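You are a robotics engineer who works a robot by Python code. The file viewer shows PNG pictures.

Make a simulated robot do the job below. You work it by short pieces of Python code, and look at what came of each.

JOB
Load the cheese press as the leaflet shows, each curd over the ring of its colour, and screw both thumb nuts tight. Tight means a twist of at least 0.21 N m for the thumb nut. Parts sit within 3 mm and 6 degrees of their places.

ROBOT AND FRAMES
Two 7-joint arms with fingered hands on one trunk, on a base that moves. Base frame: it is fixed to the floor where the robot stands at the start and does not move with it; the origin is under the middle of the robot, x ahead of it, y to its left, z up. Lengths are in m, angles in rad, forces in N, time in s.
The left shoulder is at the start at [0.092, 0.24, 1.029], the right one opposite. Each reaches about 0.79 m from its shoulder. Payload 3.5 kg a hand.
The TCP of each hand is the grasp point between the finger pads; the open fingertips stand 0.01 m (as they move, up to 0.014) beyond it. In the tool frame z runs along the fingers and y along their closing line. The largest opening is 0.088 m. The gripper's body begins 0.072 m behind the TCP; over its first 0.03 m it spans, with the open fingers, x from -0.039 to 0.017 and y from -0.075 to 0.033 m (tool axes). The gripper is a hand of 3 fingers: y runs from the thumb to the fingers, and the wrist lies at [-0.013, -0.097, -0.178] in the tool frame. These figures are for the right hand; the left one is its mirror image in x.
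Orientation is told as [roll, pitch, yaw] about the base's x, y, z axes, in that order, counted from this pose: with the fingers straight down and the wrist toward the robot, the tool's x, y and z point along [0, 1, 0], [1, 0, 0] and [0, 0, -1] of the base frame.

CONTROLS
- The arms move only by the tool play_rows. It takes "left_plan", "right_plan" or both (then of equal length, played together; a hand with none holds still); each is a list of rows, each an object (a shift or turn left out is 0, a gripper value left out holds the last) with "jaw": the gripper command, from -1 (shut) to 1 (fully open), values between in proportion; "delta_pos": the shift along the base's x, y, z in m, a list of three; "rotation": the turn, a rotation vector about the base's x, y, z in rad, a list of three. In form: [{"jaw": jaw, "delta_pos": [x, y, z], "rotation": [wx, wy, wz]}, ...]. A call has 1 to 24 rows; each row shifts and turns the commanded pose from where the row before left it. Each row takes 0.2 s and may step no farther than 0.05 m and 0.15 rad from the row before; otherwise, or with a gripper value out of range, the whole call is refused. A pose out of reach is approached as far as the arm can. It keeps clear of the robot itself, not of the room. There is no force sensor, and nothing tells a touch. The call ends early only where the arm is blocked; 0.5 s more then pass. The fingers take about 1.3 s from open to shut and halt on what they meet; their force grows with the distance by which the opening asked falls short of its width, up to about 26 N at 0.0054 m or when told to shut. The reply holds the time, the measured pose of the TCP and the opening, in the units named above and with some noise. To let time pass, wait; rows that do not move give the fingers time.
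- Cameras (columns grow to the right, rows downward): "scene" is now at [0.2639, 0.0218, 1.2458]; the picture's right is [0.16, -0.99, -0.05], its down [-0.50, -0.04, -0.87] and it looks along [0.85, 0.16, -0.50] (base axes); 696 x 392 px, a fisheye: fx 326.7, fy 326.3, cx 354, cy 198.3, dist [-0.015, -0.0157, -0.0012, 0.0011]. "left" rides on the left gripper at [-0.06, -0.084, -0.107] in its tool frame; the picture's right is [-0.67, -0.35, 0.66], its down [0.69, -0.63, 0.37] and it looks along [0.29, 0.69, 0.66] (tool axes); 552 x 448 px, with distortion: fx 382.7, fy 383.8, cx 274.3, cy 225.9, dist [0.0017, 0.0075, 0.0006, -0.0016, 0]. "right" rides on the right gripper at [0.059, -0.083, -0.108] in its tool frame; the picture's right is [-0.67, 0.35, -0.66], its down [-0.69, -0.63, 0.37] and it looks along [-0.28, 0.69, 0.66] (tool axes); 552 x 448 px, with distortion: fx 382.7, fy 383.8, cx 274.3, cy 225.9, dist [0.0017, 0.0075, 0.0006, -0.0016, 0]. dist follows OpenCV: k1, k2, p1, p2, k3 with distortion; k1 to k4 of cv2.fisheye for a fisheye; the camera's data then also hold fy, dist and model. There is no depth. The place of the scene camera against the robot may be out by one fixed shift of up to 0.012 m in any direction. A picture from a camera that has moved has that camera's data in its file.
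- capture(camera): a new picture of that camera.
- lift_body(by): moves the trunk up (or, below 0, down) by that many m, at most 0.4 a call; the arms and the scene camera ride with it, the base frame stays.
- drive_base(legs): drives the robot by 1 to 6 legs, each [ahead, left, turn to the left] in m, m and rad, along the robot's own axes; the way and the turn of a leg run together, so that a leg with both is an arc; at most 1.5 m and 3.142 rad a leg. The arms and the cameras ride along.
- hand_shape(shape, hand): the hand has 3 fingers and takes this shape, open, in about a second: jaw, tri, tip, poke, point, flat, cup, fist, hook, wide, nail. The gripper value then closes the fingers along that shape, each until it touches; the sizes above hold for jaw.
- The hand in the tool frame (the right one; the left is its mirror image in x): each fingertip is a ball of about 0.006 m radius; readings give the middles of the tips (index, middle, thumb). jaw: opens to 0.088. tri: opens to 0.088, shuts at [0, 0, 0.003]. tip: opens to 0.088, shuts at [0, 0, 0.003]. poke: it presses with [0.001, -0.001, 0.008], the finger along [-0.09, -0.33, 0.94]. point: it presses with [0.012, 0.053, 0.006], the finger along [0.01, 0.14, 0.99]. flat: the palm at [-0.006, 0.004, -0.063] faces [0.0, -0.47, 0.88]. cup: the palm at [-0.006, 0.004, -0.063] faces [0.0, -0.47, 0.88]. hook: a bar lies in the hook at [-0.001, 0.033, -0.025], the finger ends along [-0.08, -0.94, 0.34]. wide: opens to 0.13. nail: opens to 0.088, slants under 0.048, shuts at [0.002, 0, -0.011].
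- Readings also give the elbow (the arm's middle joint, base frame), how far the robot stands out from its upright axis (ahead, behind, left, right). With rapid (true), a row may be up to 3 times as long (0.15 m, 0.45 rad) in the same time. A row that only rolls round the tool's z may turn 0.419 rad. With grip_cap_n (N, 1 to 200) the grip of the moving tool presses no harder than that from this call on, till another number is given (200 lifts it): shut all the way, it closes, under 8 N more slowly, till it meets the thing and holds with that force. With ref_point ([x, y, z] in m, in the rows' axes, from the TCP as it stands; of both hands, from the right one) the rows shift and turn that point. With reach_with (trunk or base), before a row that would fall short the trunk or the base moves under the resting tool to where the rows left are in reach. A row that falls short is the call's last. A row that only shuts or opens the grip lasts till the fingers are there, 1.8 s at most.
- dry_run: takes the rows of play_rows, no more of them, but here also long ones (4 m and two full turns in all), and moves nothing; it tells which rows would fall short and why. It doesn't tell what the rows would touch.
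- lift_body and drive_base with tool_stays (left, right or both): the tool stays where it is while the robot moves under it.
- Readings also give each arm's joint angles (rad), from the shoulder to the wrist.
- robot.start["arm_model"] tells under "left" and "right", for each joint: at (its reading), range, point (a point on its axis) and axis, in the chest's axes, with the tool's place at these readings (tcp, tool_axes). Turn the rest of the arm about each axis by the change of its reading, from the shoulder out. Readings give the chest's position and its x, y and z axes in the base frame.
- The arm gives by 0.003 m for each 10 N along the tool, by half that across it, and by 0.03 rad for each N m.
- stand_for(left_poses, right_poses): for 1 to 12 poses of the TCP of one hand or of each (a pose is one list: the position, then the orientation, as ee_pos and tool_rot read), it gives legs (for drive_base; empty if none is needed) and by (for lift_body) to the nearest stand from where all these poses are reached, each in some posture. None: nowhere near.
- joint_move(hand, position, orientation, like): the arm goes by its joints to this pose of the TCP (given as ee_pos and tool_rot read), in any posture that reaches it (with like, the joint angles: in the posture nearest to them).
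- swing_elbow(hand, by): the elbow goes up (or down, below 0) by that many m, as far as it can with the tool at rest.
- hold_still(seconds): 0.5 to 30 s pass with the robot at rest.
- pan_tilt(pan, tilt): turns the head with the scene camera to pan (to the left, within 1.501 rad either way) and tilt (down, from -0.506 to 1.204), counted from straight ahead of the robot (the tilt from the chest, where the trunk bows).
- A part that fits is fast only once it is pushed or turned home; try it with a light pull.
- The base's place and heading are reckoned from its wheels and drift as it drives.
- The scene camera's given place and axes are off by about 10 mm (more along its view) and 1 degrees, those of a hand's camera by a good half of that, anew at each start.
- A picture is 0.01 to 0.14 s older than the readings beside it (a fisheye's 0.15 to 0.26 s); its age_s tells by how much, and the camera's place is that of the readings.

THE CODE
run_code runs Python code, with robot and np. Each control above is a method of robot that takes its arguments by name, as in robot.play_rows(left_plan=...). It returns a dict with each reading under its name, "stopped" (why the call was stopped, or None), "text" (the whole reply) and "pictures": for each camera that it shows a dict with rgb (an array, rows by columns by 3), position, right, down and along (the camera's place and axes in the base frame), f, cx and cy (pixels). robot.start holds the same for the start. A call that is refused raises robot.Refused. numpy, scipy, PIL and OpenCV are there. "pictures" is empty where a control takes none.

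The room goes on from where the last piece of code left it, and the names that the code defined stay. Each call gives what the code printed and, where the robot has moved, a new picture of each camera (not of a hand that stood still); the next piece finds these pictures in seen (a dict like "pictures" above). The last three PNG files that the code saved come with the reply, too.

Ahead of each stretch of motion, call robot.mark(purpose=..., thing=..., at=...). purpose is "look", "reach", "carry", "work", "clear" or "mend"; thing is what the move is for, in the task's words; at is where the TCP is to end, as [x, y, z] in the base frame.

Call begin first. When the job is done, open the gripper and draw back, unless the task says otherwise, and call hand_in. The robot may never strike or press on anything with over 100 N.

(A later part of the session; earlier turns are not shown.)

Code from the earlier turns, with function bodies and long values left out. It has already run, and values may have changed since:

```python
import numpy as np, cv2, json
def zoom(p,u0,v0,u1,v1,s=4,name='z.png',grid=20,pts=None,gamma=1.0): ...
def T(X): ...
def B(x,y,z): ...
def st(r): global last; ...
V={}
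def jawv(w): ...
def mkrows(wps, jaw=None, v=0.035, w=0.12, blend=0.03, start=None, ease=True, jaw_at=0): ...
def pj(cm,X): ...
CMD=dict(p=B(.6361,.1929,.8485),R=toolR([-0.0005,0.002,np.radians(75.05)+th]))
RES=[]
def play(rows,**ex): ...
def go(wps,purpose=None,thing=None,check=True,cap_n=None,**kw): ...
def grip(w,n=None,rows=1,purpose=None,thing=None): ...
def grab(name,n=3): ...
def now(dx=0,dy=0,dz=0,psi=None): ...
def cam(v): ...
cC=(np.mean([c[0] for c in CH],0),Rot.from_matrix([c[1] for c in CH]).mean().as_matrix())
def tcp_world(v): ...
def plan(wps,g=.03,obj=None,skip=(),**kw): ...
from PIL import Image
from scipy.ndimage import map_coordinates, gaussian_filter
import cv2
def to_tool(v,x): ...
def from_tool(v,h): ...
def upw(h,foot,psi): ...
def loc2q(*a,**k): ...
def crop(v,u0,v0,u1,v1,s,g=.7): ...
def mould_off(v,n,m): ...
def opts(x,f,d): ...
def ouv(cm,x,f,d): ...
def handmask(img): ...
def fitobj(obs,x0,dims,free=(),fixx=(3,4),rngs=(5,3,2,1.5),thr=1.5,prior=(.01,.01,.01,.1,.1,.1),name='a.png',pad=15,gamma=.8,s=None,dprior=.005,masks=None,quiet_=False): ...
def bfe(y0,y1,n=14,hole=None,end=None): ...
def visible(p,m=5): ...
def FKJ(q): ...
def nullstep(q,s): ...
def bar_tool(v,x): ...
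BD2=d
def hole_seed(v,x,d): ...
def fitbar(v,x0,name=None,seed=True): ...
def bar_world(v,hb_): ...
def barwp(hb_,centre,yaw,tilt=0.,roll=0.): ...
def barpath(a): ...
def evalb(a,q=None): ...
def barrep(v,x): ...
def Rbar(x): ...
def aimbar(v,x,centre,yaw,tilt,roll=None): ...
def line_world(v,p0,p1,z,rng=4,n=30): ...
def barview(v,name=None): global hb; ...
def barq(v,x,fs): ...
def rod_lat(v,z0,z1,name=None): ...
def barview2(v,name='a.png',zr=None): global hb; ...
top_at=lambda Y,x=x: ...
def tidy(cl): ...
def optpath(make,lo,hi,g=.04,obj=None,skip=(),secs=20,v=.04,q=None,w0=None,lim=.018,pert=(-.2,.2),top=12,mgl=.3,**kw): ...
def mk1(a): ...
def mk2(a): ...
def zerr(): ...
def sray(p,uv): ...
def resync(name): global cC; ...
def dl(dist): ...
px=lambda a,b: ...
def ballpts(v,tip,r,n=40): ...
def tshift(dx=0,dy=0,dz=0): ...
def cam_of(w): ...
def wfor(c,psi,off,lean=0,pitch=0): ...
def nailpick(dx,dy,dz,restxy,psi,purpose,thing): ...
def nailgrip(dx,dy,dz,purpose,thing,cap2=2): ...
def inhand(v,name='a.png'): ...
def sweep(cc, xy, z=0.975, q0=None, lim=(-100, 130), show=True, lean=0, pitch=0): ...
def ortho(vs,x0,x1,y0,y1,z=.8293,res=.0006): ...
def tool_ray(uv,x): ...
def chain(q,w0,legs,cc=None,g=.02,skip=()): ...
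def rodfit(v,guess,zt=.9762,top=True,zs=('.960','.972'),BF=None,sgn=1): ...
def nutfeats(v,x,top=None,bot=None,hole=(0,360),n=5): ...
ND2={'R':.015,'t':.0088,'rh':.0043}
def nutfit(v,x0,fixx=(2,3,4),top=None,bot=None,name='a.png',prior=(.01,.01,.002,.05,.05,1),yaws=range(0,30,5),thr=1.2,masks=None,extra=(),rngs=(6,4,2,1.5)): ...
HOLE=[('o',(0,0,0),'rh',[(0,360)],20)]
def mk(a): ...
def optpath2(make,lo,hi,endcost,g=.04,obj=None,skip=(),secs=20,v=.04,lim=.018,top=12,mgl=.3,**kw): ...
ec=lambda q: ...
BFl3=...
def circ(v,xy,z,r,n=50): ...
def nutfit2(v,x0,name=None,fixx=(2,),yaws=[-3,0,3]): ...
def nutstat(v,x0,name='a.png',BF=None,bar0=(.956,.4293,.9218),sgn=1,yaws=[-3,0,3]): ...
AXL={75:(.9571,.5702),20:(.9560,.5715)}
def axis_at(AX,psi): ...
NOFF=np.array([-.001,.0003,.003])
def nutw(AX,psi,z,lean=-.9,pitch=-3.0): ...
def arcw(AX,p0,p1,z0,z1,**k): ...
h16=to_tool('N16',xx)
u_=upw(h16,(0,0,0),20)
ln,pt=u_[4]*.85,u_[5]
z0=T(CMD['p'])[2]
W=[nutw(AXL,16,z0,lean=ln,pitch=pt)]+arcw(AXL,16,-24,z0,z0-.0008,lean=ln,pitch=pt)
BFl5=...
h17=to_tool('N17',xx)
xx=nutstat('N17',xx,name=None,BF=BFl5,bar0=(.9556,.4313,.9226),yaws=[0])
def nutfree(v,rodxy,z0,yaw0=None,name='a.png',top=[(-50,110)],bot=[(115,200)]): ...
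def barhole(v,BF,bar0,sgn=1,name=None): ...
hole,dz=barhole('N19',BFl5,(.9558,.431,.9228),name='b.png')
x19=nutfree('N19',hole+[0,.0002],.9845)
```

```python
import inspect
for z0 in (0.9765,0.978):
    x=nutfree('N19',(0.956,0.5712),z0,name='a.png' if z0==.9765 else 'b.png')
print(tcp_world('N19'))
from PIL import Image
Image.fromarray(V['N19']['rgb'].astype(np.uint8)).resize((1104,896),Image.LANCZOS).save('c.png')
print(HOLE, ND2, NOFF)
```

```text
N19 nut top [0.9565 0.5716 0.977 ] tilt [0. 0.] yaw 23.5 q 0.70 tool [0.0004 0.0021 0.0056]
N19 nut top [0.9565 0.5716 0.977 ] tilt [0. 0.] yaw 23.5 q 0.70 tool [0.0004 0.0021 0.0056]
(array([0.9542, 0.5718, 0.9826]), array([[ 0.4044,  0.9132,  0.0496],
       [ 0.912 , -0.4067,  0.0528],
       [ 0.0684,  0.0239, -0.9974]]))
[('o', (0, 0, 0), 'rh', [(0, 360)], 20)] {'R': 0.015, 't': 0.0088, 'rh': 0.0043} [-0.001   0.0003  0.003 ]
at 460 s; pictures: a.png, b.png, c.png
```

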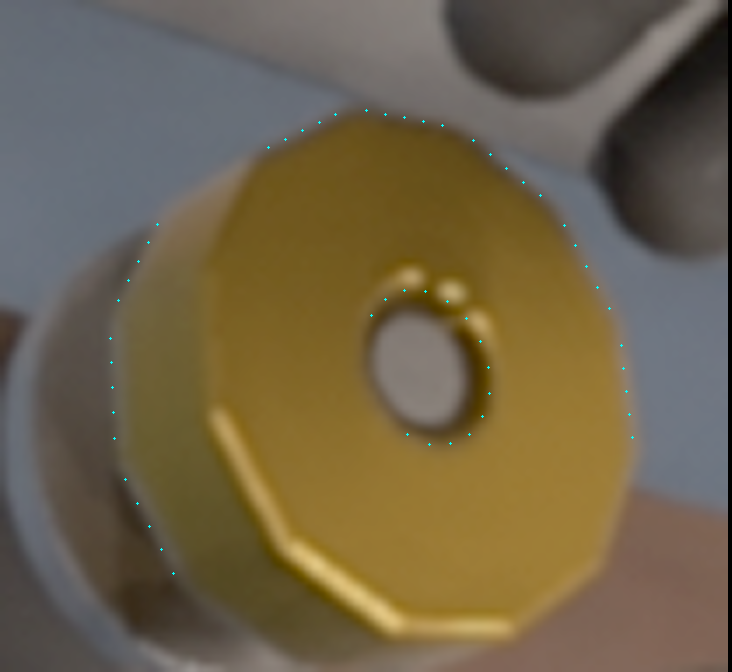

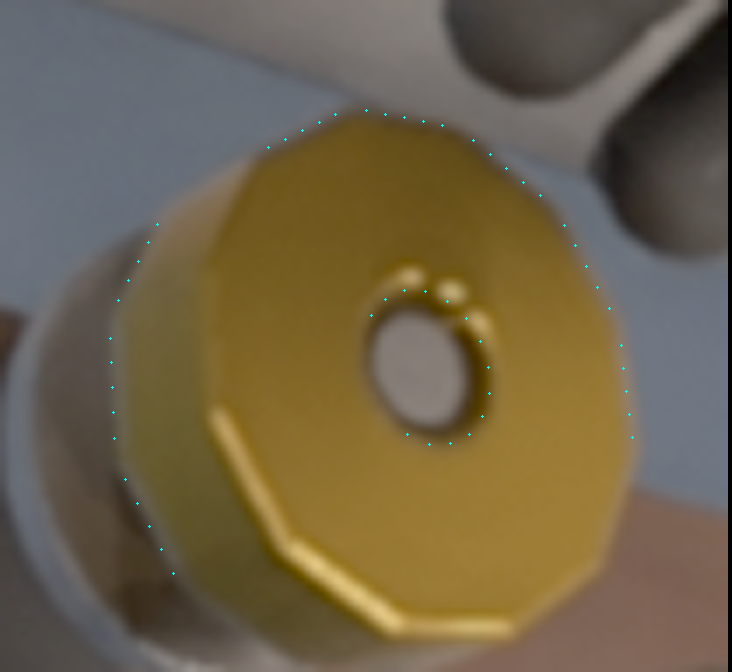

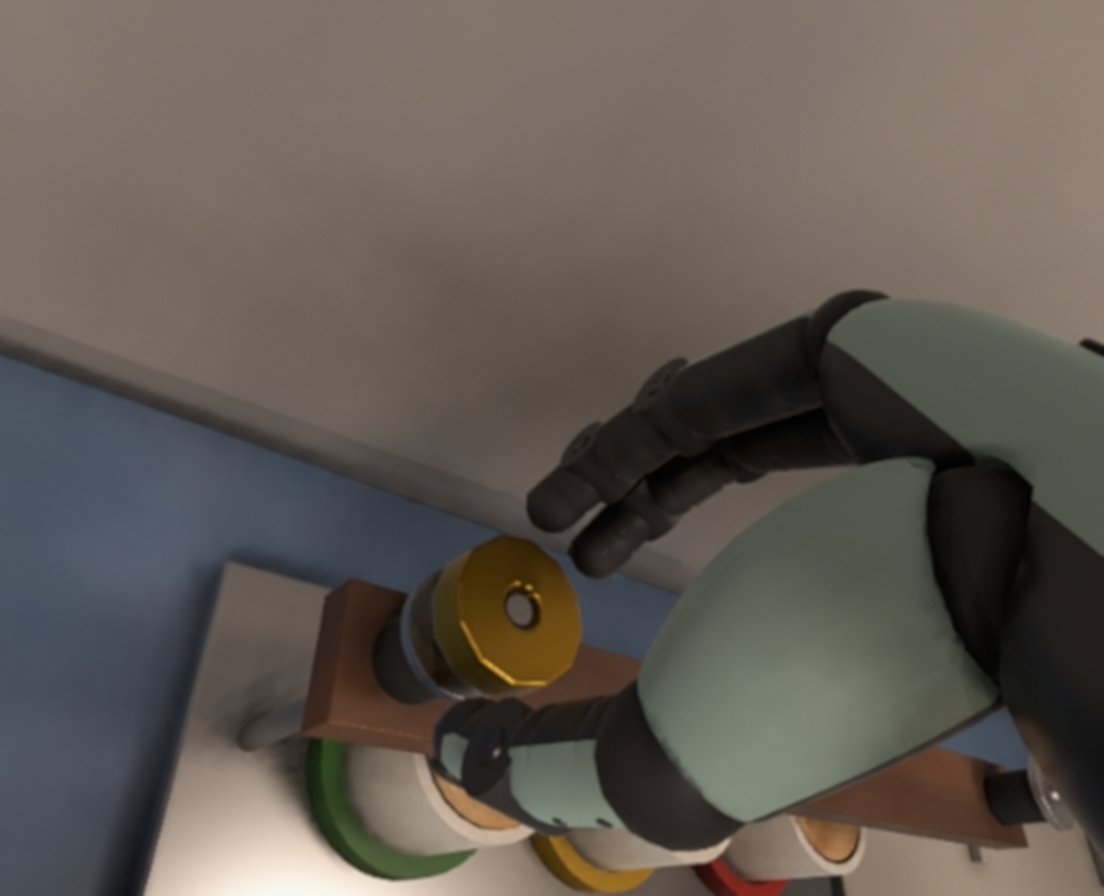

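```python
AXL[-25]=(.9563,.5722); AXL[20]=(.9564,.5713)
LP=dict(lean=-1.0,pitch=-2.0)
w1=[nutw(AXL,psi,z,**LP) for psi,z in zip(np.linspace(-16,78,13),np.interp(np.linspace(-16,78,13),[-24,10,78],[.9833,.981,.9763]))]
rows=mkrows(w1,start=(CMD['p'],CMD['R']),v=.01,w=.145,blend=0,jaw=.041)
print(len(rows), robot.dry_run(right_plan=rows)['text'])
r=go(w1,'reach','left thumb nut',v=.01,w=.145,blend=0,jaw=.041)
grab('N20'); print(V['N20']['q'])
x=nutfree('N20',(0.9555,0.571),.977)
print(barhole('N20',BFl3,(0.9558,0.431,0.9228)), tcp_world('N20')[0])
```

```text
14 every row is in reach
right fingertips at the last pose, as now bent (base frame): [[0.747, 0.842, 0.973], [0.761, 0.843, 0.973], [0.756, 0.792, 0.973]]
t 463.2 stop None TCP [0.9575 0.5691 0.9762] rp [ 0.021 -0.029] psi 77.8 gap 0.0391 q [0.557, 1.299, -0.93, 0.834, 2.452, -0.716, -0.691] E [0.758 0.283 1.268] clr 0.147
   cmd [0.9561 0.57   0.9763] err mm/mrad [ 1.4 -0.9 -0.1 -5.   4.7 -3.2]
[0.557, 1.299, -0.93, 0.834, 2.452, -0.716, -0.691]
N20 nut top [0.9582 0.5715 0.9761] tilt [0. 0.] yaw 25.0 q 0.44 tool [-0.0014  0.0027 -0.0001]
(array([0.9565, 0.5693]), np.float64(0.0008462463889941096)) [0.9562 0.5692 0.9759]
at 463 s; pictures: scene, right, a.png
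```

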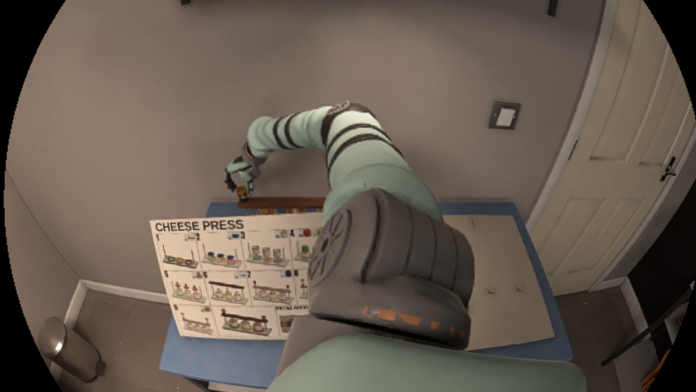

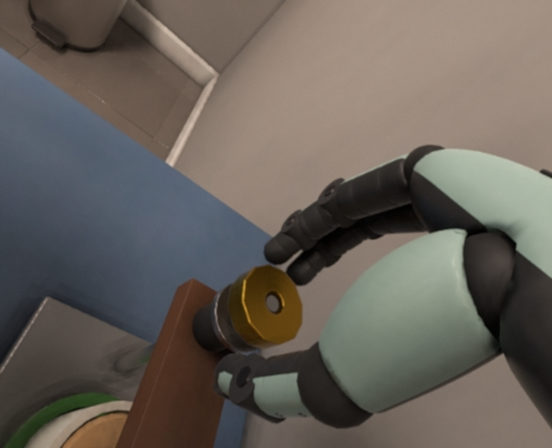

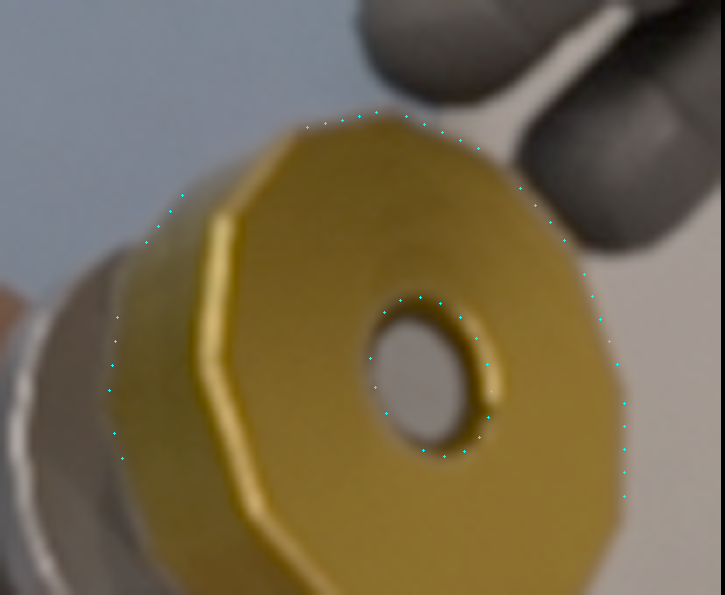

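```python
grip(0.0,8,purpose='work',thing='left thumb nut')
grab('N21')
w2=arcw(AXL,78,-28,.9763,.9752,**LP)
r=go(w2,'work','left thumb nut',v=.003,w=.14,blend=0)
grab('N22'); print(V['N22']['q'],V['N21']['gap'],V['N22']['gap'],r['right_fingertips'])
def rodcrop(vs,name='b.png',xy=(.956,.571),z=.975,h=48,s=6):
    ims=[]
    for v in vs:
        u=pj(cam(v),np.array([[*xy,z]]))[0] if False else None
        ims.append(v)
```

```text
t 464.6 stop None TCP [0.9565 0.5703 0.9767] rp [ 0.021 -0.029] psi 77.7 gap 0.0238 q [0.557, 1.3, -0.934, 0.838, 2.45, -0.71, -0.686] E [0.758 0.283 1.268] clr 0.147
   cmd [0.9561 0.57   0.9763] err mm/mrad [ 0.4  0.3  0.4 -5.   4.7 -5.2]
[[0.0062, 0.0181, 0.0034], [-0.0091, 0.0175, 0.0035], [0.0002, -0.0171, 0.0017]]
t 467.9 stop None TCP [0.9555 0.5719 0.9745] rp [ 0.014 -0.033] psi -27.7 gap 0.0219 q [1.084, 1.121, -1.684, 0.876, 1.613, -1.377, 2.402] E [0.735 0.386 1.296] clr 0.119
   cmd [0.9564 0.5732 0.9752] err mm/mrad [-0.9 -1.3 -0.7 -2.2  3.3  5.6]
[1.084, 1.121, -1.684, 0.876, 1.613, -1.377, 2.402] 0.0238 0.0219 [[0.0062, 0.0181, 0.0034], [-0.0092, 0.0182, 0.0038], [0.0002, -0.0171, 0.0017]]
at 468 s; pictures: scene, right
```

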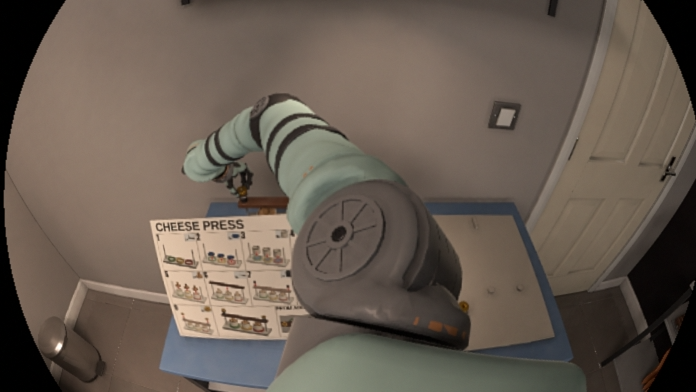

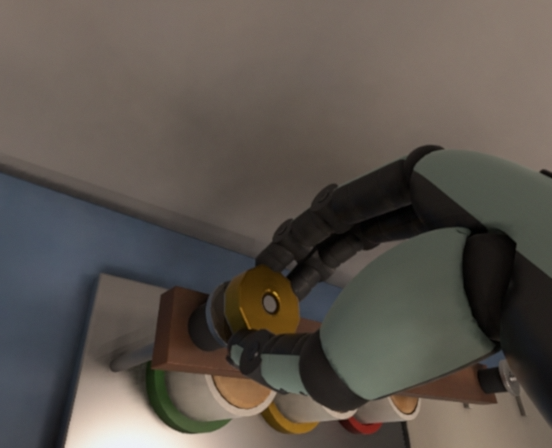

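```python
def strip(vs,name='a.png',c=(268,303),h=50,s=5,g=.7):
    ims=[crop(v,c[0]-h,c[1]-h,c[0]+h,c[1]+h,s,g) for v in vs]
    Image.fromarray(np.hstack(ims)).save(name)
strip(['N19','N20','N21','N22'],'a.png',h=52,s=4)
strip(['N19','N20','N21','N22'],'b.png',c=(268,303),h=20,s=10)
```

```text
at 468 s; pictures: a.png, b.png
```

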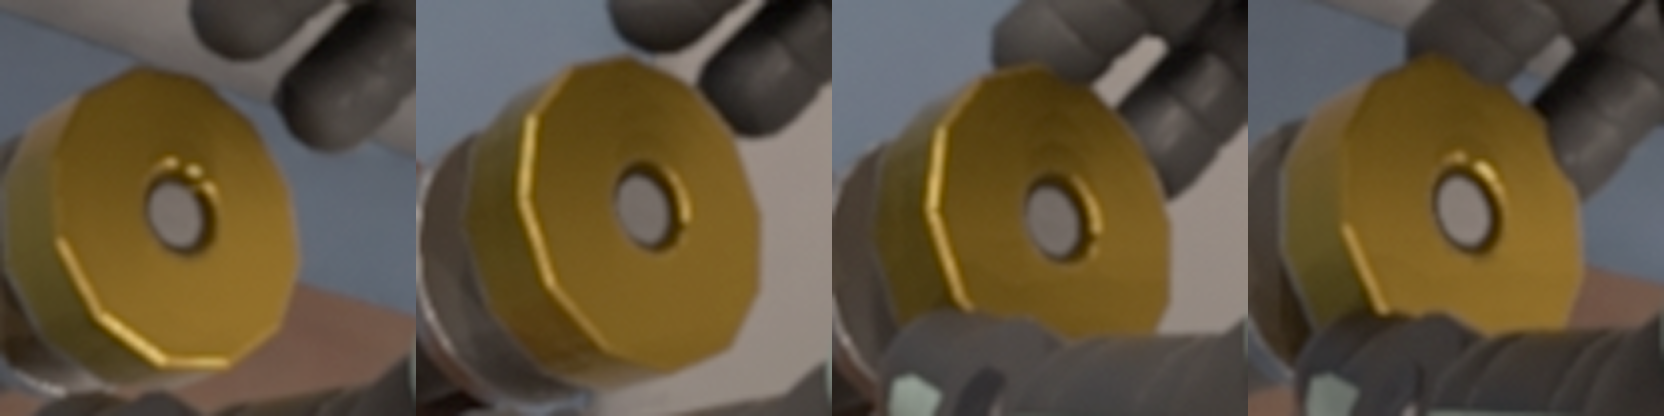

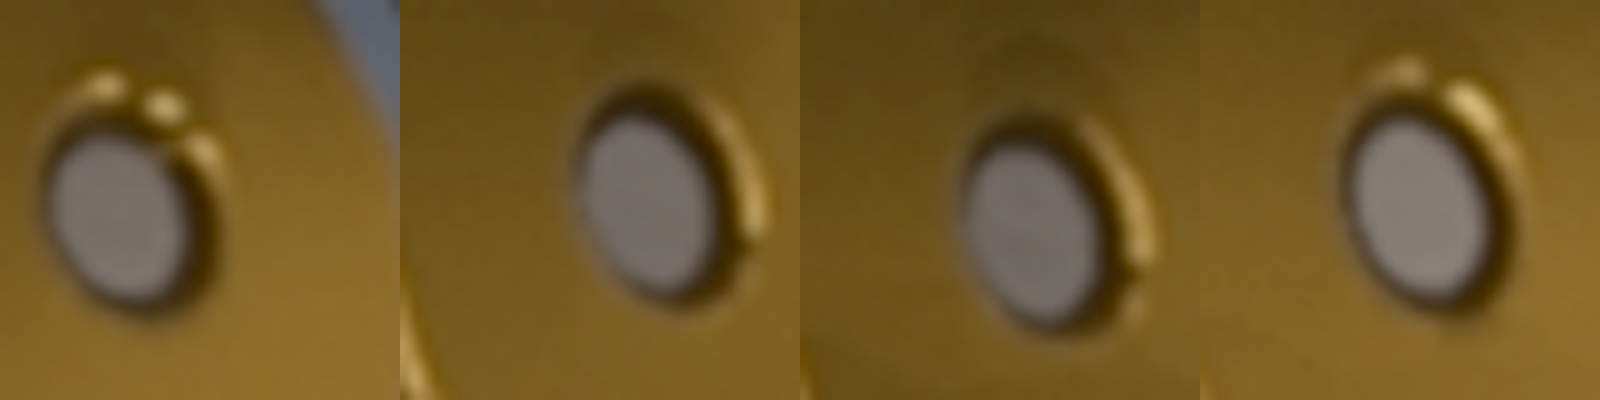

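```python
from scipy import ndimage as ndi
def rodtop(v,xn,show=False):
    c=cam(v); u=pj(c,xn[:3]); img=V[v]['rgb'].astype(float)
    u0,v0=int(u[0])-25,int(u[1])-25; sub=img[v0:v0+50,u0:u0+50]
    big=cv2.resize(sub,None,fx=6,fy=6,interpolation=cv2.INTER_CUBIC); b=big[...,2]
    lo=np.percentile(b,30); 
    m0=b>lo+.5*(np.percentile(b[100:200,100:200],90)-lo); L,n=ndi.label(m0)
    cs=ndi.center_of_mass(m0,L,range(1,n+1)); ar=ndi.sum(m0,L,range(1,n+1))
    k=np.argmin([np.hypot(a-150,b_-150)+(1e3 if s<2000 else 0) for (a,b_),s in zip(cs,ar)])
    uc=np.array([(cs[k][1]+.5)/6-.5+u0,(cs[k][0]+.5)/6-.5+v0]); dz=pj(c,xn[:3]+[0,0,.001])-u
    h=(uc-u)@dz/(dz@dz); side=np.cross(np.r_[dz/np.linalg.norm(dz),0],np.r_[uc-u,0])[2]
    print(v,'rod over nut top %.2f mm'%h,'side %.1f px'%side,'area %.0f'%(ar[k]/36),'px/mm %.2f'%np.linalg.norm(dz)); return h
XN={}
for v in ['N19','N20','N21','N22']:
    if v in('N21','N22'): V[v]['contact']=True
    XN[v]=nutfit(v,np.r_[.956,.571,.977,0,0],yaws=range(0,30,3),top=[(-75,115)] if v in('N19','N20') else [(-75,-30),(45,115)],bot=[(115,175)],fixx=(2,3,4),prior=(.003,.003,.0005,.1,.1,1),extra=[],name=None if v!='N22' else 'a.png')
    rodtop(v,XN[v])
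```

```text
N19 nut top [0.9565 0.5716 0.977 ] tilt [0. 0.] yaw 23.7 q 0.71 tool [0.0004 0.0021 0.0056]
N19 rod over nut top -0.83 mm side -0.1 px area 151 px/mm 1.76
N20 nut top [0.9574 0.5707 0.977 ] tilt [0. 0.] yaw 25.4 q 0.58 tool [-0.0008  0.0018 -0.0011]
N20 rod over nut top -1.17 mm side -0.2 px area 161 px/mm 1.94
N21 nut top [0.9572 0.5711 0.977 ] tilt [0. 0.] yaw 24.3 q 0.43 tool [-0.0009  0.0004 -0.0006]
N21 rod over nut top -0.88 mm side -0.4 px area 165 px/mm 1.93
N22 nut top [0.9553 0.5731 0.977 ] tilt [0. 0.] yaw 16.5 q 0.72 tool [ 0.0012 -0.0008 -0.0023]
N22 rod over nut top -0.36 mm side -0.6 px area 157 px/mm 1.97
at 468 s; pictures: a.png
```

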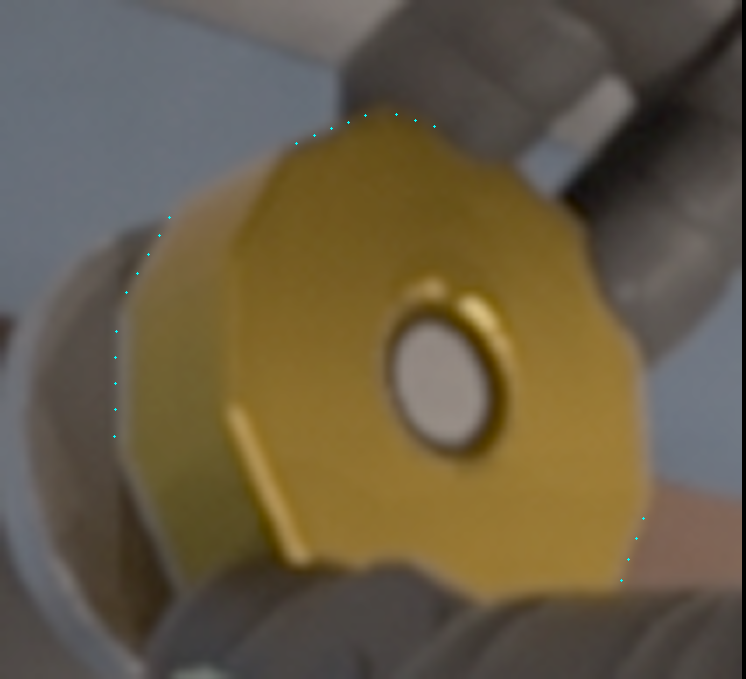

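```python
NN=[22]
def shot(open_,rodxy=(.956,.571),name=None,ztop=.976):
    NN[0]+=1; v='N%d'%NN[0]; grab(v); V[v]['contact']=not open_
    x=nutfit(v,np.r_[rodxy,ztop,0,0],yaws=range(0,30,3),top=[(-75,115)] if open_ else [(-75,-30),(45,115)],bot=[(115,175)],fixx=(2,3,4),prior=(.003,.003,.0005,.1,.1,1),extra=[],name=name)
    XN[v]=x
    try: h=rodtop(v,x)
    except Exception as e: print('rodtop',e); h=None
    return v,x,h
def stroke(AX,hi,lo,ztop,capn,thing,dz_hi=-.001,dz_lo=.0001,drop=.0005,openw=.041,w=.14,rodxy=(.956,.571)):
    z_now=T(CMD['p'])[2]; psi_now=now()[3]
    robot.mark(purpose='reach',thing=thing,at=[float(x) for x in B(*nutw(AX,hi,ztop+dz_hi,**LP)[:3])])
    rows=[{'jaw':jawv(openw)}]+mkrows(arcw(AX,psi_now,hi,z_now,ztop+dz_hi,**LP),start=(CMD['p'],CMD['R']),v=.005,w=.148,blend=0)
    play(rows)
    ws=arcw(AX,hi,lo,ztop+dz_hi,ztop-drop+dz_lo,**LP)
    robot.mark(purpose='work',thing=thing,at=[float(x) for x in B(*ws[-1][:3])])
    rows=[{'jaw':-1.0}]+mkrows(ws,start=(CMD['p'],CMD['R']),v=.003,w=w,blend=0)
    play(rows,grip_cap_n=capn)
    return shot(False,rodxy,ztop=ztop-drop)
zt=.9768
for i in range(3):
    v,x,h=stroke(AXL,79,-29,zt,8,'left thumb nut'); zt-=.0005
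strip(['N22','N23','N24','N25'],'a.png',h=60,s=3)
```

```text
t 472.2 stop None TCP [0.9546 0.5697 0.9752] rp [ 0.02  -0.033] psi 79.0 gap 0.041 q [0.56, 1.281, -0.934, 0.805, 2.485, -0.735, -0.738] E [0.755 0.285 1.269] clr 0.146
   cmd [0.9561 0.57   0.9758] err mm/mrad [-1.5 -0.2 -0.6 -1.4  2.9  0.3]
t 477.0 stop None TCP [0.9571 0.572  0.9753] rp [ 0.019 -0.038] psi -28.9 gap 0.0228 q [1.061, 1.103, -1.642, 0.845, 1.6, -1.401, 2.416] E [0.733 0.389 1.295] clr 0.119
   cmd [0.9564 0.5732 0.9764] err mm/mrad [ 0.7 -1.2 -1.1 -0.1 -3.5  1.2]
N23 nut top [0.9565 0.5709 0.9763] tilt [0. 0.] yaw 27.0 q 0.47 tool [-0.0011  0.0007 -0.0014]
N23 rod over nut top -0.07 mm side 0.1 px area 155 px/mm 1.96
t 481.5 stop None TCP [0.9552 0.5689 0.9741] rp [ 0.018 -0.031] psi 78.9 gap 0.0411 q [0.565, 1.292, -0.946, 0.817, 2.487, -0.73, -0.728] E [0.758 0.285 1.269] clr 0.146
   cmd [0.9561 0.57   0.9753] err mm/mrad [-0.9 -1.1 -1.2 -3.7  1.3 -1.8]
t 485.8 stop None TCP [0.9574 0.574  0.9741] rp [ 0.017 -0.037] psi -29.1 gap 0.0214 q [1.052, 1.108, -1.611, 0.852, 1.587, -1.417, 2.419] E [0.733 0.39  1.289] clr 0.118
   cmd [0.9564 0.5732 0.9759] err mm/mrad [ 1.   0.8 -1.8 -1.4 -1.6 -1.9]
N24 nut top [0.9559 0.5724 0.9758] tilt [0. 0.] yaw 20.9 q 0.57 tool [-0.0018 -0.0001 -0.0023]
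N24 rod over nut top 0.34 mm side -0.0 px area 156 px/mm 1.98
t 490.3 stop None TCP [0.9552 0.5707 0.9727] rp [ 0.022 -0.036] psi 79.1 gap 0.0404 q [0.564, 1.292, -0.937, 0.815, 2.494, -0.735, -0.738] E [0.759 0.285 1.26 ] clr 0.142
   cmd [0.9561 0.57   0.9748] err mm/mrad [-0.9  0.7 -2.1  1.9  4.3  2.4]
t 494.9 stop None TCP [0.9567 0.5728 0.9728] rp [ 0.02  -0.035] psi -28.5 gap 0.0202 q [1.082, 1.107, -1.695, 0.855, 1.62, -1.372, 2.412] E [0.731 0.394 1.295] clr 0.117
   cmd [0.9564 0.5732 0.9754] err mm/mrad [ 0.3 -0.4 -2.6  2.2 -1.3  9.3]
N25 nut top [0.9563 0.572  0.9753] tilt [0. 0.] yaw 5.0 q 0.56 tool [-0.0002  0.0006 -0.0029]
N25 rod over nut top 0.76 mm side 0.0 px area 160 px/mm 1.98
at 495 s; pictures: scene, right, a.png
```

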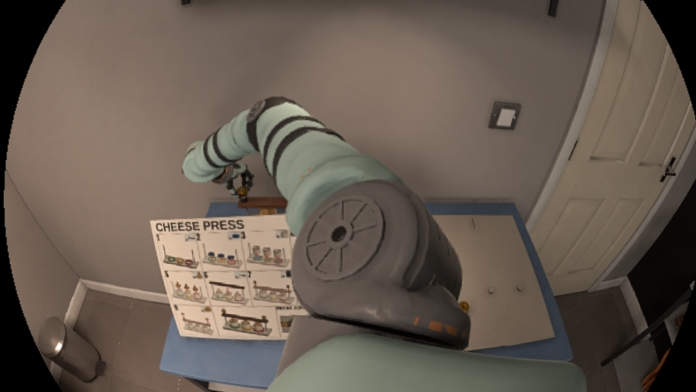

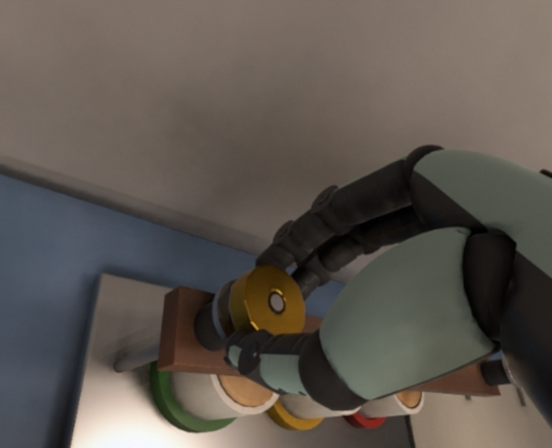

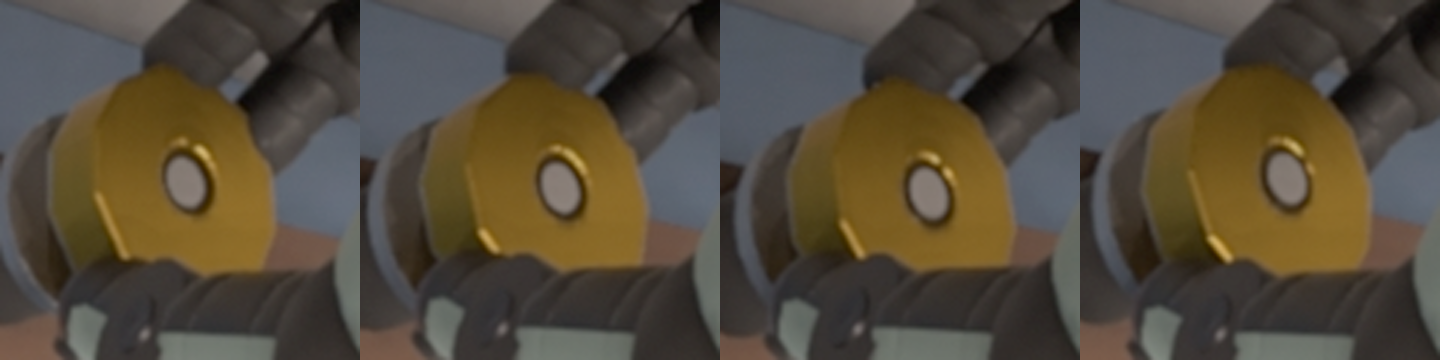

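```python
print([j['range'] for j in robot.start['arm_model']['right']['joints']] if 'joints' in robot.start['arm_model']['right'] else robot.start['arm_model']['right'])
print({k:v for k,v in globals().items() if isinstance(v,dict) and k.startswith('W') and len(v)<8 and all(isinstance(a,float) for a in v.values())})
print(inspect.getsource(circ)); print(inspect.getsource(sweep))
v='N25'; x=XN[v]
pts=np.vstack([circ(v,x[:2],x[2]-.0166,.015),circ(v,x[:2],x[2],.0147)])
zoom(V[v],185,250,325,370,s=7,name='a.png',gamma=.6,pts=pts)
v='N20'; x=XN[v]
pts=np.vstack([circ(v,x[:2],x[2]-.0185,.015),circ(v,x[:2],x[2],.0147)])
zoom(V[v],185,250,325,370,s=7,name='b.png',gamma=.6,pts=pts)
```

```text
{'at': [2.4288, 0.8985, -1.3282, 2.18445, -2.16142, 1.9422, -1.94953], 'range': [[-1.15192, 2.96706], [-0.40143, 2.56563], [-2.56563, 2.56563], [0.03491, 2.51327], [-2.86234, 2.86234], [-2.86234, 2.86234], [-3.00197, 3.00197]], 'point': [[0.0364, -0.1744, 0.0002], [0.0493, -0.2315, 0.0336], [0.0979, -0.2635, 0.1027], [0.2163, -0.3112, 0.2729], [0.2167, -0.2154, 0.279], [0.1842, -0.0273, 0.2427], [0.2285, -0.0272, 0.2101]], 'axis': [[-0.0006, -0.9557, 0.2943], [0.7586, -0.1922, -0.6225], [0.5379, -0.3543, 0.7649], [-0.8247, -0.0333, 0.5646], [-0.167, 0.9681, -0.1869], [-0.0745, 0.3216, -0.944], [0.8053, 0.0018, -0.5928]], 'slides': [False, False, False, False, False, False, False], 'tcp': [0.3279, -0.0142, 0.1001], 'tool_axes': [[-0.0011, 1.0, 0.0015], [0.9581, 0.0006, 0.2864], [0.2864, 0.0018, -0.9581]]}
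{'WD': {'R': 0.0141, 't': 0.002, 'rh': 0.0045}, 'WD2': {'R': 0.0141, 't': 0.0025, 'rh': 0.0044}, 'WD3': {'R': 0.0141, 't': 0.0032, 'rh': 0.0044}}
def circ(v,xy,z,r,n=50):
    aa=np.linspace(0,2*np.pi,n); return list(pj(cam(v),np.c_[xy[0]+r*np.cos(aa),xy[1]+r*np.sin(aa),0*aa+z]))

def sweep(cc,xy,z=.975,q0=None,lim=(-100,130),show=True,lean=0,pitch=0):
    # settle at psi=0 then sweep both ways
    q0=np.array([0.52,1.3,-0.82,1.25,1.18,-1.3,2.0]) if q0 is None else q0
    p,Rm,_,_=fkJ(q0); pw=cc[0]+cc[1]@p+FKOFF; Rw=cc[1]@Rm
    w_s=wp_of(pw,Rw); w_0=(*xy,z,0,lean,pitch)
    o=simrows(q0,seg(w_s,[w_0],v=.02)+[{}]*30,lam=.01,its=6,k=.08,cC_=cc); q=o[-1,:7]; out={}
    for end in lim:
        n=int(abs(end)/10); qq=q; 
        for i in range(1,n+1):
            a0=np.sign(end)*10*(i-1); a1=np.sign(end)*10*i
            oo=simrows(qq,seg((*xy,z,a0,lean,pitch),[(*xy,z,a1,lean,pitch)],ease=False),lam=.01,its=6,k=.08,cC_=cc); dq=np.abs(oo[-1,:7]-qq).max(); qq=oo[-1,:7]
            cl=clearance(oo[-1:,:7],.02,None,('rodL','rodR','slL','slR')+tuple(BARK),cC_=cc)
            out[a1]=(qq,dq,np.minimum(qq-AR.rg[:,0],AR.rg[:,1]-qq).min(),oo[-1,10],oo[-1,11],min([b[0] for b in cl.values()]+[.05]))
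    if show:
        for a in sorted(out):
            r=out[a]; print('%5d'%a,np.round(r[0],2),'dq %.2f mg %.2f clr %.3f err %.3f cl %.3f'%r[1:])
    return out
at 495 s; pictures: a.png, b.png
```

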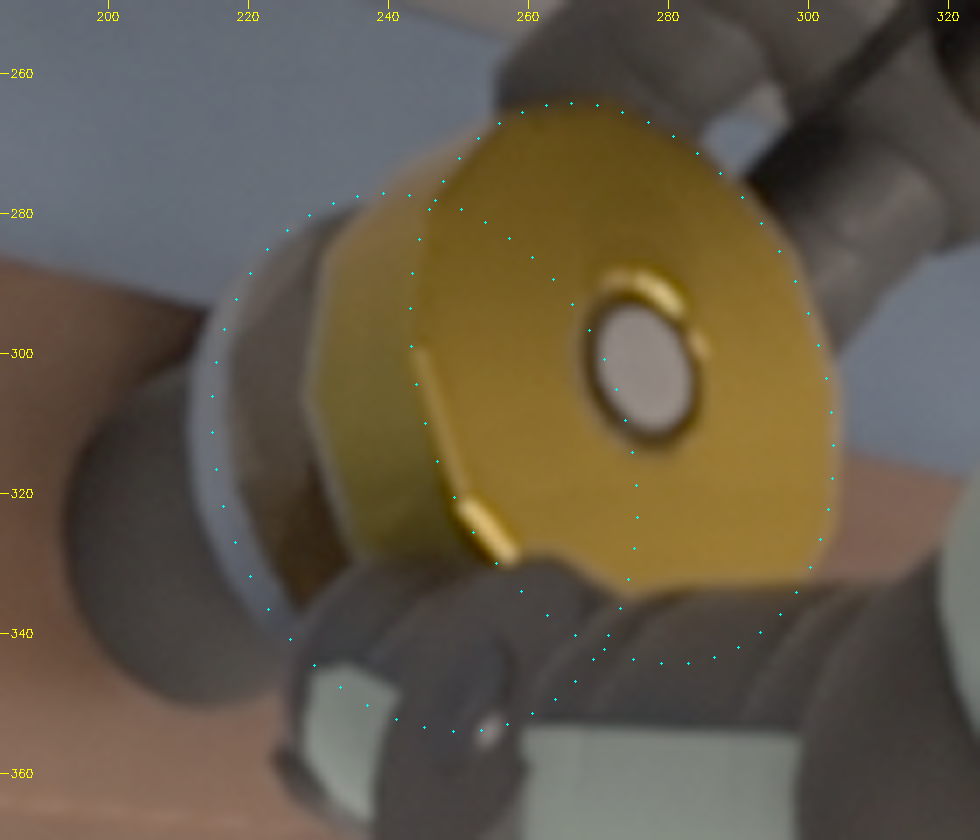

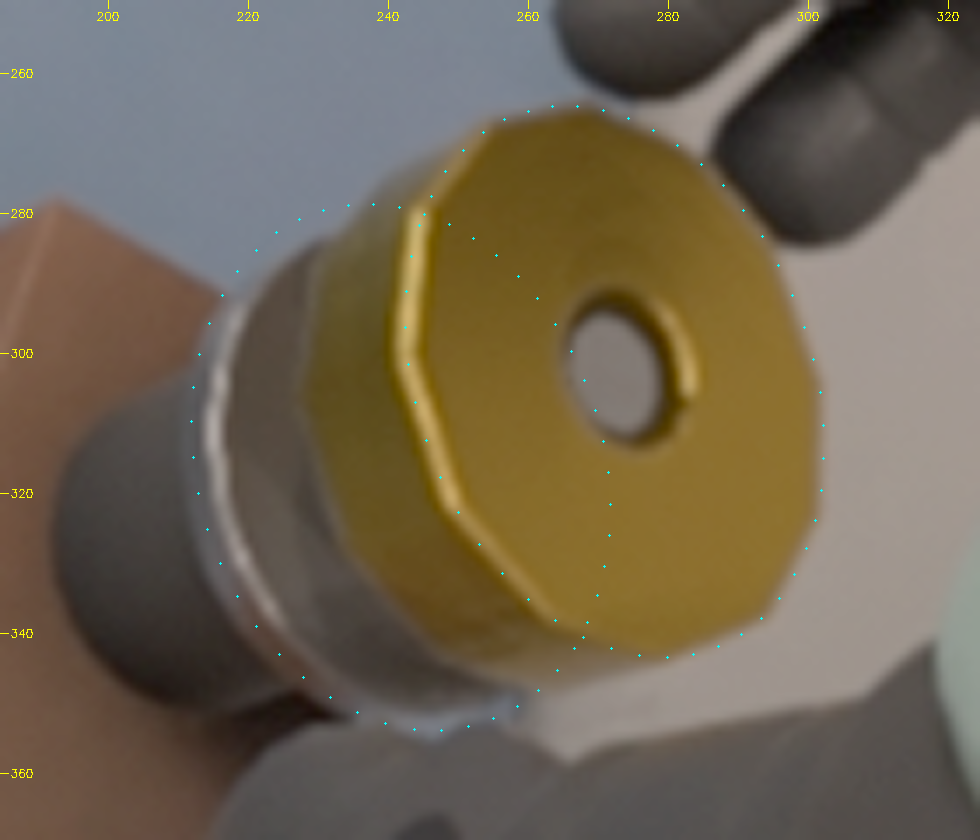

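```python
print('left from C'); o=sweep(cC,(.956,.571),lim=(-70,120),lean=-1,pitch=-2)
def shifted(cc,dy,dx=0): return (cc[0]+np.array([dx,dy,0]),cc[1])
print(cC)
```

```text
left from C
  -70 [ 0.99  0.78 -0.73  0.24  1.26 -2.    2.79] dq 0.18 mg 0.21 clr 0.118 err 0.015 cl 0.050
  -60 [ 0.99  0.77 -0.77  0.24  1.19 -1.86  2.61] dq 0.18 mg 0.21 clr 0.112 err 0.015 cl 0.050
  -50 [ 0.98  0.77 -0.79  0.24  1.13 -1.72  2.43] dq 0.37 mg 0.21 clr 0.107 err 0.004 cl 0.050
  -40 [ 0.83  0.9  -0.77  0.61  1.16 -1.77  2.44] dq 0.21 mg 0.56 clr 0.103 err 0.000 cl 0.050
  -30 [ 0.74  0.99 -0.78  0.81  1.15 -1.71  2.36] dq 0.14 mg 0.64 clr 0.103 err 0.000 cl 0.050
  -20 [ 0.68  1.07 -0.79  0.96  1.12 -1.61  2.24] dq 0.14 mg 0.76 clr 0.104 err 0.000 cl 0.050
  -10 [ 0.63  1.13 -0.8   1.06  1.08 -1.48  2.1 ] dq 0.16 mg 0.90 clr 0.105 err 0.000 cl 0.050
   10 [ 0.54  1.24 -0.81  1.18  1.03 -1.17  1.77] dq 0.18 mg 1.15 clr 0.111 err 0.000 cl 0.050
   20 [ 0.5   1.28 -0.81  1.2   1.03 -1.    1.57] dq 0.20 mg 1.17 clr 0.115 err 0.000 cl 0.050
   30 [ 0.48  1.31 -0.82  1.2   1.07 -0.83  1.32] dq 0.24 mg 1.16 clr 0.121 err 0.000 cl 0.050
   40 [ 0.47  1.33 -0.84  1.17  1.19 -0.67  1.01] dq 0.31 mg 1.14 clr 0.127 err 0.000 cl 0.050
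   50 [ 0.47  1.34 -0.84  1.12  1.43 -0.56  0.59] dq 0.42 mg 1.08 clr 0.133 err 0.000 cl 0.050
   60 [ 0.44  1.31 -0.76  1.04  1.75 -0.57  0.1 ] dq 0.50 mg 1.00 clr 0.135 err 0.000 cl 0.050
   70 [ 0.42  1.24 -0.62  0.92  1.98 -0.71 -0.31] dq 0.41 mg 0.88 clr 0.130 err 0.000 cl 0.050
   80 [ 0.45  1.17 -0.51  0.77  2.13 -0.9  -0.61] dq 0.30 mg 0.73 clr 0.125 err 0.000 cl 0.050
   90 [ 0.56  1.09 -0.44  0.53  2.22 -1.14 -0.86] dq 0.25 mg 0.50 clr 0.123 err 0.000 cl 0.033
  100 [ 0.72  1.02 -0.41  0.24  2.27 -1.37 -1.08] dq 0.29 mg 0.21 clr 0.133 err 0.009 cl 0.023
  110 [ 0.73  1.02 -0.4   0.24  2.31 -1.51 -1.15] dq 0.14 mg 0.21 clr 0.135 err 0.017 cl 0.023
  120 [ 0.74  1.02 -0.4   0.24  2.35 -1.65 -1.2 ] dq 0.14 mg 0.21 clr 0.138 err 0.016 cl 0.023
(array([0.2206, 0.2713, 1.3327]), array([[ 0.2769, -0.9609,  0.0028],
       [ 0.9608,  0.2769,  0.0077],
       [-0.0082,  0.0006,  1.    ]]))
at 495 s; pictures: none, as the robot has not moved
```

```python
from scipy.ndimage import map_coordinates
def wgap(v,R=.0141,arc=(-55,10),rng=(.012,.024)):
    x=XN[v]; c=cam(v); e=c[1][:2]-x[:2]; a0=np.arctan2(e[1],e[0]); aa=a0+np.radians(np.linspace(*arc,25))
    img=gaussian_filter(V[v]['rgb'].astype(float),(.5,.5,0)); ds=np.arange(*rng,.00005); pr=[]
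    for d in ds:
        uv=pj(c,np.c_[x[0]+R*np.cos(aa),x[1]+R*np.sin(aa),0*aa+x[2]-d]); pr.append(map_coordinates(img[...,2],[uv[:,1],uv[:,0]],order=1).mean())
    g=np.gradient(gaussian_filter(np.array(pr),3)); k2=np.argmin(g); k1=np.argmax(g[:k2]) if k2>0 else 0
    print(v,'washer top %.2f  bottom %.2f mm under the nut top'%(ds[k1]*1e3,ds[k2]*1e3)); return ds[k1],ds[k2]
for v in ['N19','N22','N23','N24','N25']: wgap(v)
zt=.9764
for i in range(3):
    v,x,h=stroke(AXL,82,-32,zt,8,'left thumb nut'); zt-=.0004; wgap(v)
strip(['N25','N26','N27','N28'],'a.png',c=(258,303),h=65,s=3)
```

```text
N19 washer top 17.50  bottom 21.35 mm under the nut top
N22 washer top 16.95  bottom 20.60 mm under the nut top
N23 washer top 17.15  bottom 20.80 mm under the nut top
N24 washer top 16.85  bottom 20.35 mm under the nut top
N25 washer top 16.45  bottom 19.95 mm under the nut top
t 499.5 stop None TCP [0.9547 0.5691 0.9735] rp [ 0.02  -0.032] psi 82.0 gap 0.0407 q [0.569, 1.255, -0.902, 0.747, 2.515, -0.812, -0.803] E [0.754 0.293 1.263] clr 0.144
   cmd [0.9561 0.5699 0.9754] err mm/mrad [-1.4 -0.9 -1.9 -2.5  2.9 -0.1]
t 504.4 stop None TCP [0.9579 0.5725 0.9717] rp [ 0.018 -0.032] psi -31.9 gap 0.0229 q [1.049, 1.07, -1.613, 0.784, 1.621, -1.435, 2.429] E [0.728 0.395 1.288] clr 0.118
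   cmd [0.9565 0.5732 0.976 ] err mm/mrad [ 1.4 -0.7 -4.3  2.   2.2  1.5]
N26 nut top [0.9556 0.5725 0.9759] tilt [0. 0.] yaw 12.3 q 0.55 tool [-0.0011 -0.0012 -0.0045]
N26 rod over nut top 0.86 mm side -0.4 px area 156 px/mm 2.01
N26 washer top 15.85  bottom 19.35 mm under the nut top
t 508.9 stop None TCP [0.9552 0.5668 0.9708] rp [ 0.012 -0.033] psi 82.2 gap 0.041 q [0.557, 1.258, -0.894, 0.757, 2.512, -0.799, -0.808] E [0.754 0.291 1.262] clr 0.142
   cmd [0.9561 0.5699 0.975 ] err mm/mrad [-0.9 -3.1 -4.2 -2.6 -5.1  3.7]
t 513.8 stop None TCP [0.9553 0.5709 0.9715] rp [ 0.013 -0.035] psi -31.9 gap 0.0227 q [1.04, 1.084, -1.573, 0.812, 1.606, -1.47, 2.445] E [0.727 0.391 1.285] clr 0.116
   cmd [0.9565 0.5732 0.9756] err mm/mrad [-1.2 -2.3 -4.1 -3.8  2.3  1.4]
N27 nut top [0.9563 0.5718 0.9755] tilt [0. 0.] yaw 18.1 q 0.68 tool [ 0.0015  0.0013 -0.0043]
N27 rod over nut top 1.70 mm side -1.4 px area 178 px/mm 2.01
N27 washer top 15.45  bottom 18.95 mm under the nut top
t 518.6 stop None TCP [0.9553 0.5677 0.969 ] rp [ 0.017 -0.035] psi 82.2 gap 0.0386 q [0.548, 1.253, -0.874, 0.759, 2.494, -0.801, -0.803] E [0.751 0.29  1.26 ] clr 0.140
   cmd [0.9561 0.5699 0.9746] err mm/mrad [-0.8 -2.3 -5.6  0.  -0.5  2.8]
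t 523.2 stop None TCP [0.9573 0.5742 0.9696] rp [ 0.012 -0.031] psi -31.9 gap 0.0201 q [1.016, 1.072, -1.524, 0.787, 1.58, -1.473, 2.429] E [0.729 0.394 1.281] clr 0.117
   cmd [0.9565 0.5732 0.9752] err mm/mrad [ 0.8  0.9 -5.6 -2.6  6.2  2.3]
N28 nut top [0.9555 0.5727 0.9751] tilt [0. 0.] yaw 23.8 q 0.57 tool [-0.0014 -0.0001 -0.0052]
N28 rod over nut top 1.08 mm side 0.7 px area 200 px/mm 2.03
N28 washer top 15.45  bottom 18.80 mm under the nut top
at 523 s; pictures: scene, right, a.png
```

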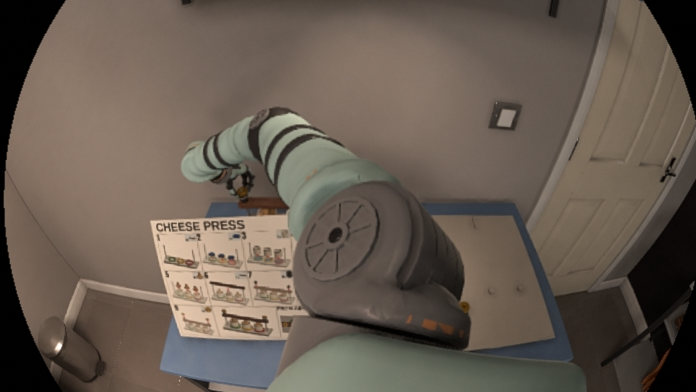

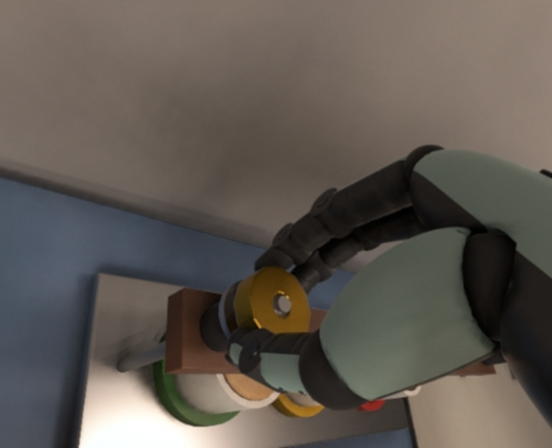

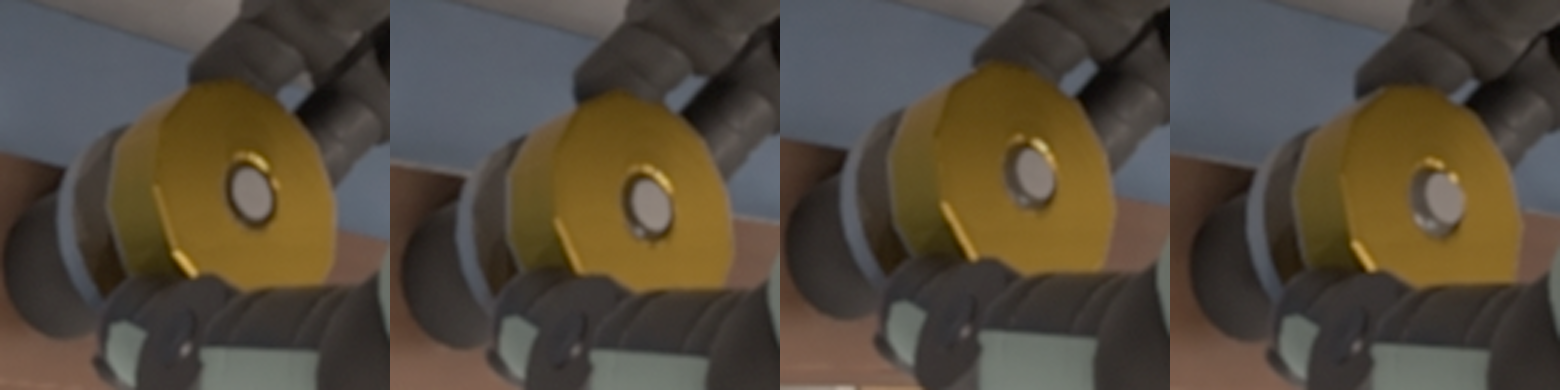

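```python
print(last['text'])
print(tcp_world('N28'), barhole('N28',BFl5,(0.9558,0.431,0.9228)), barhole('N25',BFl5,(0.9558,0.431,0.9228)),barhole('N22',BFl5,(0.9558,0.431,0.9228)))
print(np.round(np.array(RES[-20:])*1000,1))
```

```text
time_s: 523.2
left_ee_pos: [-0.2383, 0.7706, 1.2717]
left_tool_rot: [0.001, -0.003, 1.579]
left_finger_gap: 0.0876
left_shape: jaw
left_fingertips: [[-0.0051, 0.0488, 0.0013], [0.009, 0.0495, 0.0032], [0.0005, -0.0499, 0.0021]]
left_joint angles: [-0.154, 2.265, 0.145, 2.018, 2.009, -0.789, 0.845]
left_elbow: [-0.3379, 0.4025, 1.523]
right_ee_pos: [0.7548, 0.8224, 0.9696]
right_tool_rot: [0.012, -0.031, -0.268]
right_finger_gap: 0.0201
right_shape: jaw
right_fingertips: [[0.0048, 0.0168, 0.0041], [-0.0092, 0.0172, 0.0042], [0.0, -0.0171, 0.0028]]
right_joint angles: [1.016, 1.072, -1.524, 0.787, 1.58, -1.473, 2.429]
right_elbow: [0.5868, 0.5849, 1.2813]
right joints allow a turn about the tool's z of: [0.175, -1.222]
trunk travel left (down, up): [-0.406, 0.048]
robot x, y, heading: [0.1372, 0.3487, 1.575]
stands out: [0.571, 0.261, 0.545, 0.671]
chest position: [0.1349, 0.3278, 1.3333]
chest axes: [[-0.0073, 0.9999, -0.0105], [-1.0, -0.0073, 0.0013], [0.0012, 0.0105, 0.9999]]
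head pan, tilt: [-1.302, 0.75]
(array([0.9565, 0.5738, 0.9699]), array([[ 0.5277,  0.8488,  0.0324],
       [ 0.8494, -0.5278, -0.0065],
       [ 0.0116,  0.031 , -0.9995]])) (array([0.9553, 0.5718]), np.float64(0.0006102247066543942)) (array([0.9556, 0.5721]), np.float64(0.0009467176858291015)) (array([0.9555, 0.5719]), np.float64(0.00010461220313295883))
[[-0.3 -1.8  1.8 -1.2  2.6  0.6]
 [-0.9 -1.1  0.6 -3.6 -0.9  4.8]
 [ 0.2 -0.5 -0.7 -2.2  2.1 -3.2]
 [-0.5 -1.7  1.3 -2.6  1.2 -3.2]
 [-2.1 -1.3 -0.5 -2.6  1.2 -1.2]
 [ 1.4 -0.9 -0.1 -5.   4.7 -3.2]
 [ 0.4  0.3  0.4 -5.   4.7 -5.2]
 [-0.9 -1.3 -0.7 -2.2  3.3  5.6]
 [-1.5 -0.2 -0.6 -1.4  2.9  0.3]
 [ 0.7 -1.2 -1.1 -0.1 -3.5  1.2]
 [-0.9 -1.1 -1.2 -3.7  1.3 -1.8]
 [ 1.   0.8 -1.8 -1.4 -1.6 -1.9]
 [-0.9  0.7 -2.1  1.9  4.3  2.4]
 [ 0.3 -0.4 -2.6  2.2 -1.3  9.3]
 [-1.4 -0.9 -1.9 -2.5  2.9 -0.1]
 [ 1.4 -0.7 -4.3  2.   2.2  1.5]
 [-0.9 -3.1 -4.2 -2.6 -5.1  3.7]
 [-1.2 -2.3 -4.1 -3.8  2.3  1.4]
 [-0.8 -2.3 -5.6  0.  -0.5  2.8]
 [ 0.8  0.9 -5.6 -2.6  6.2  2.3]]
at 523 s; pictures: none, as the robot has not moved
```

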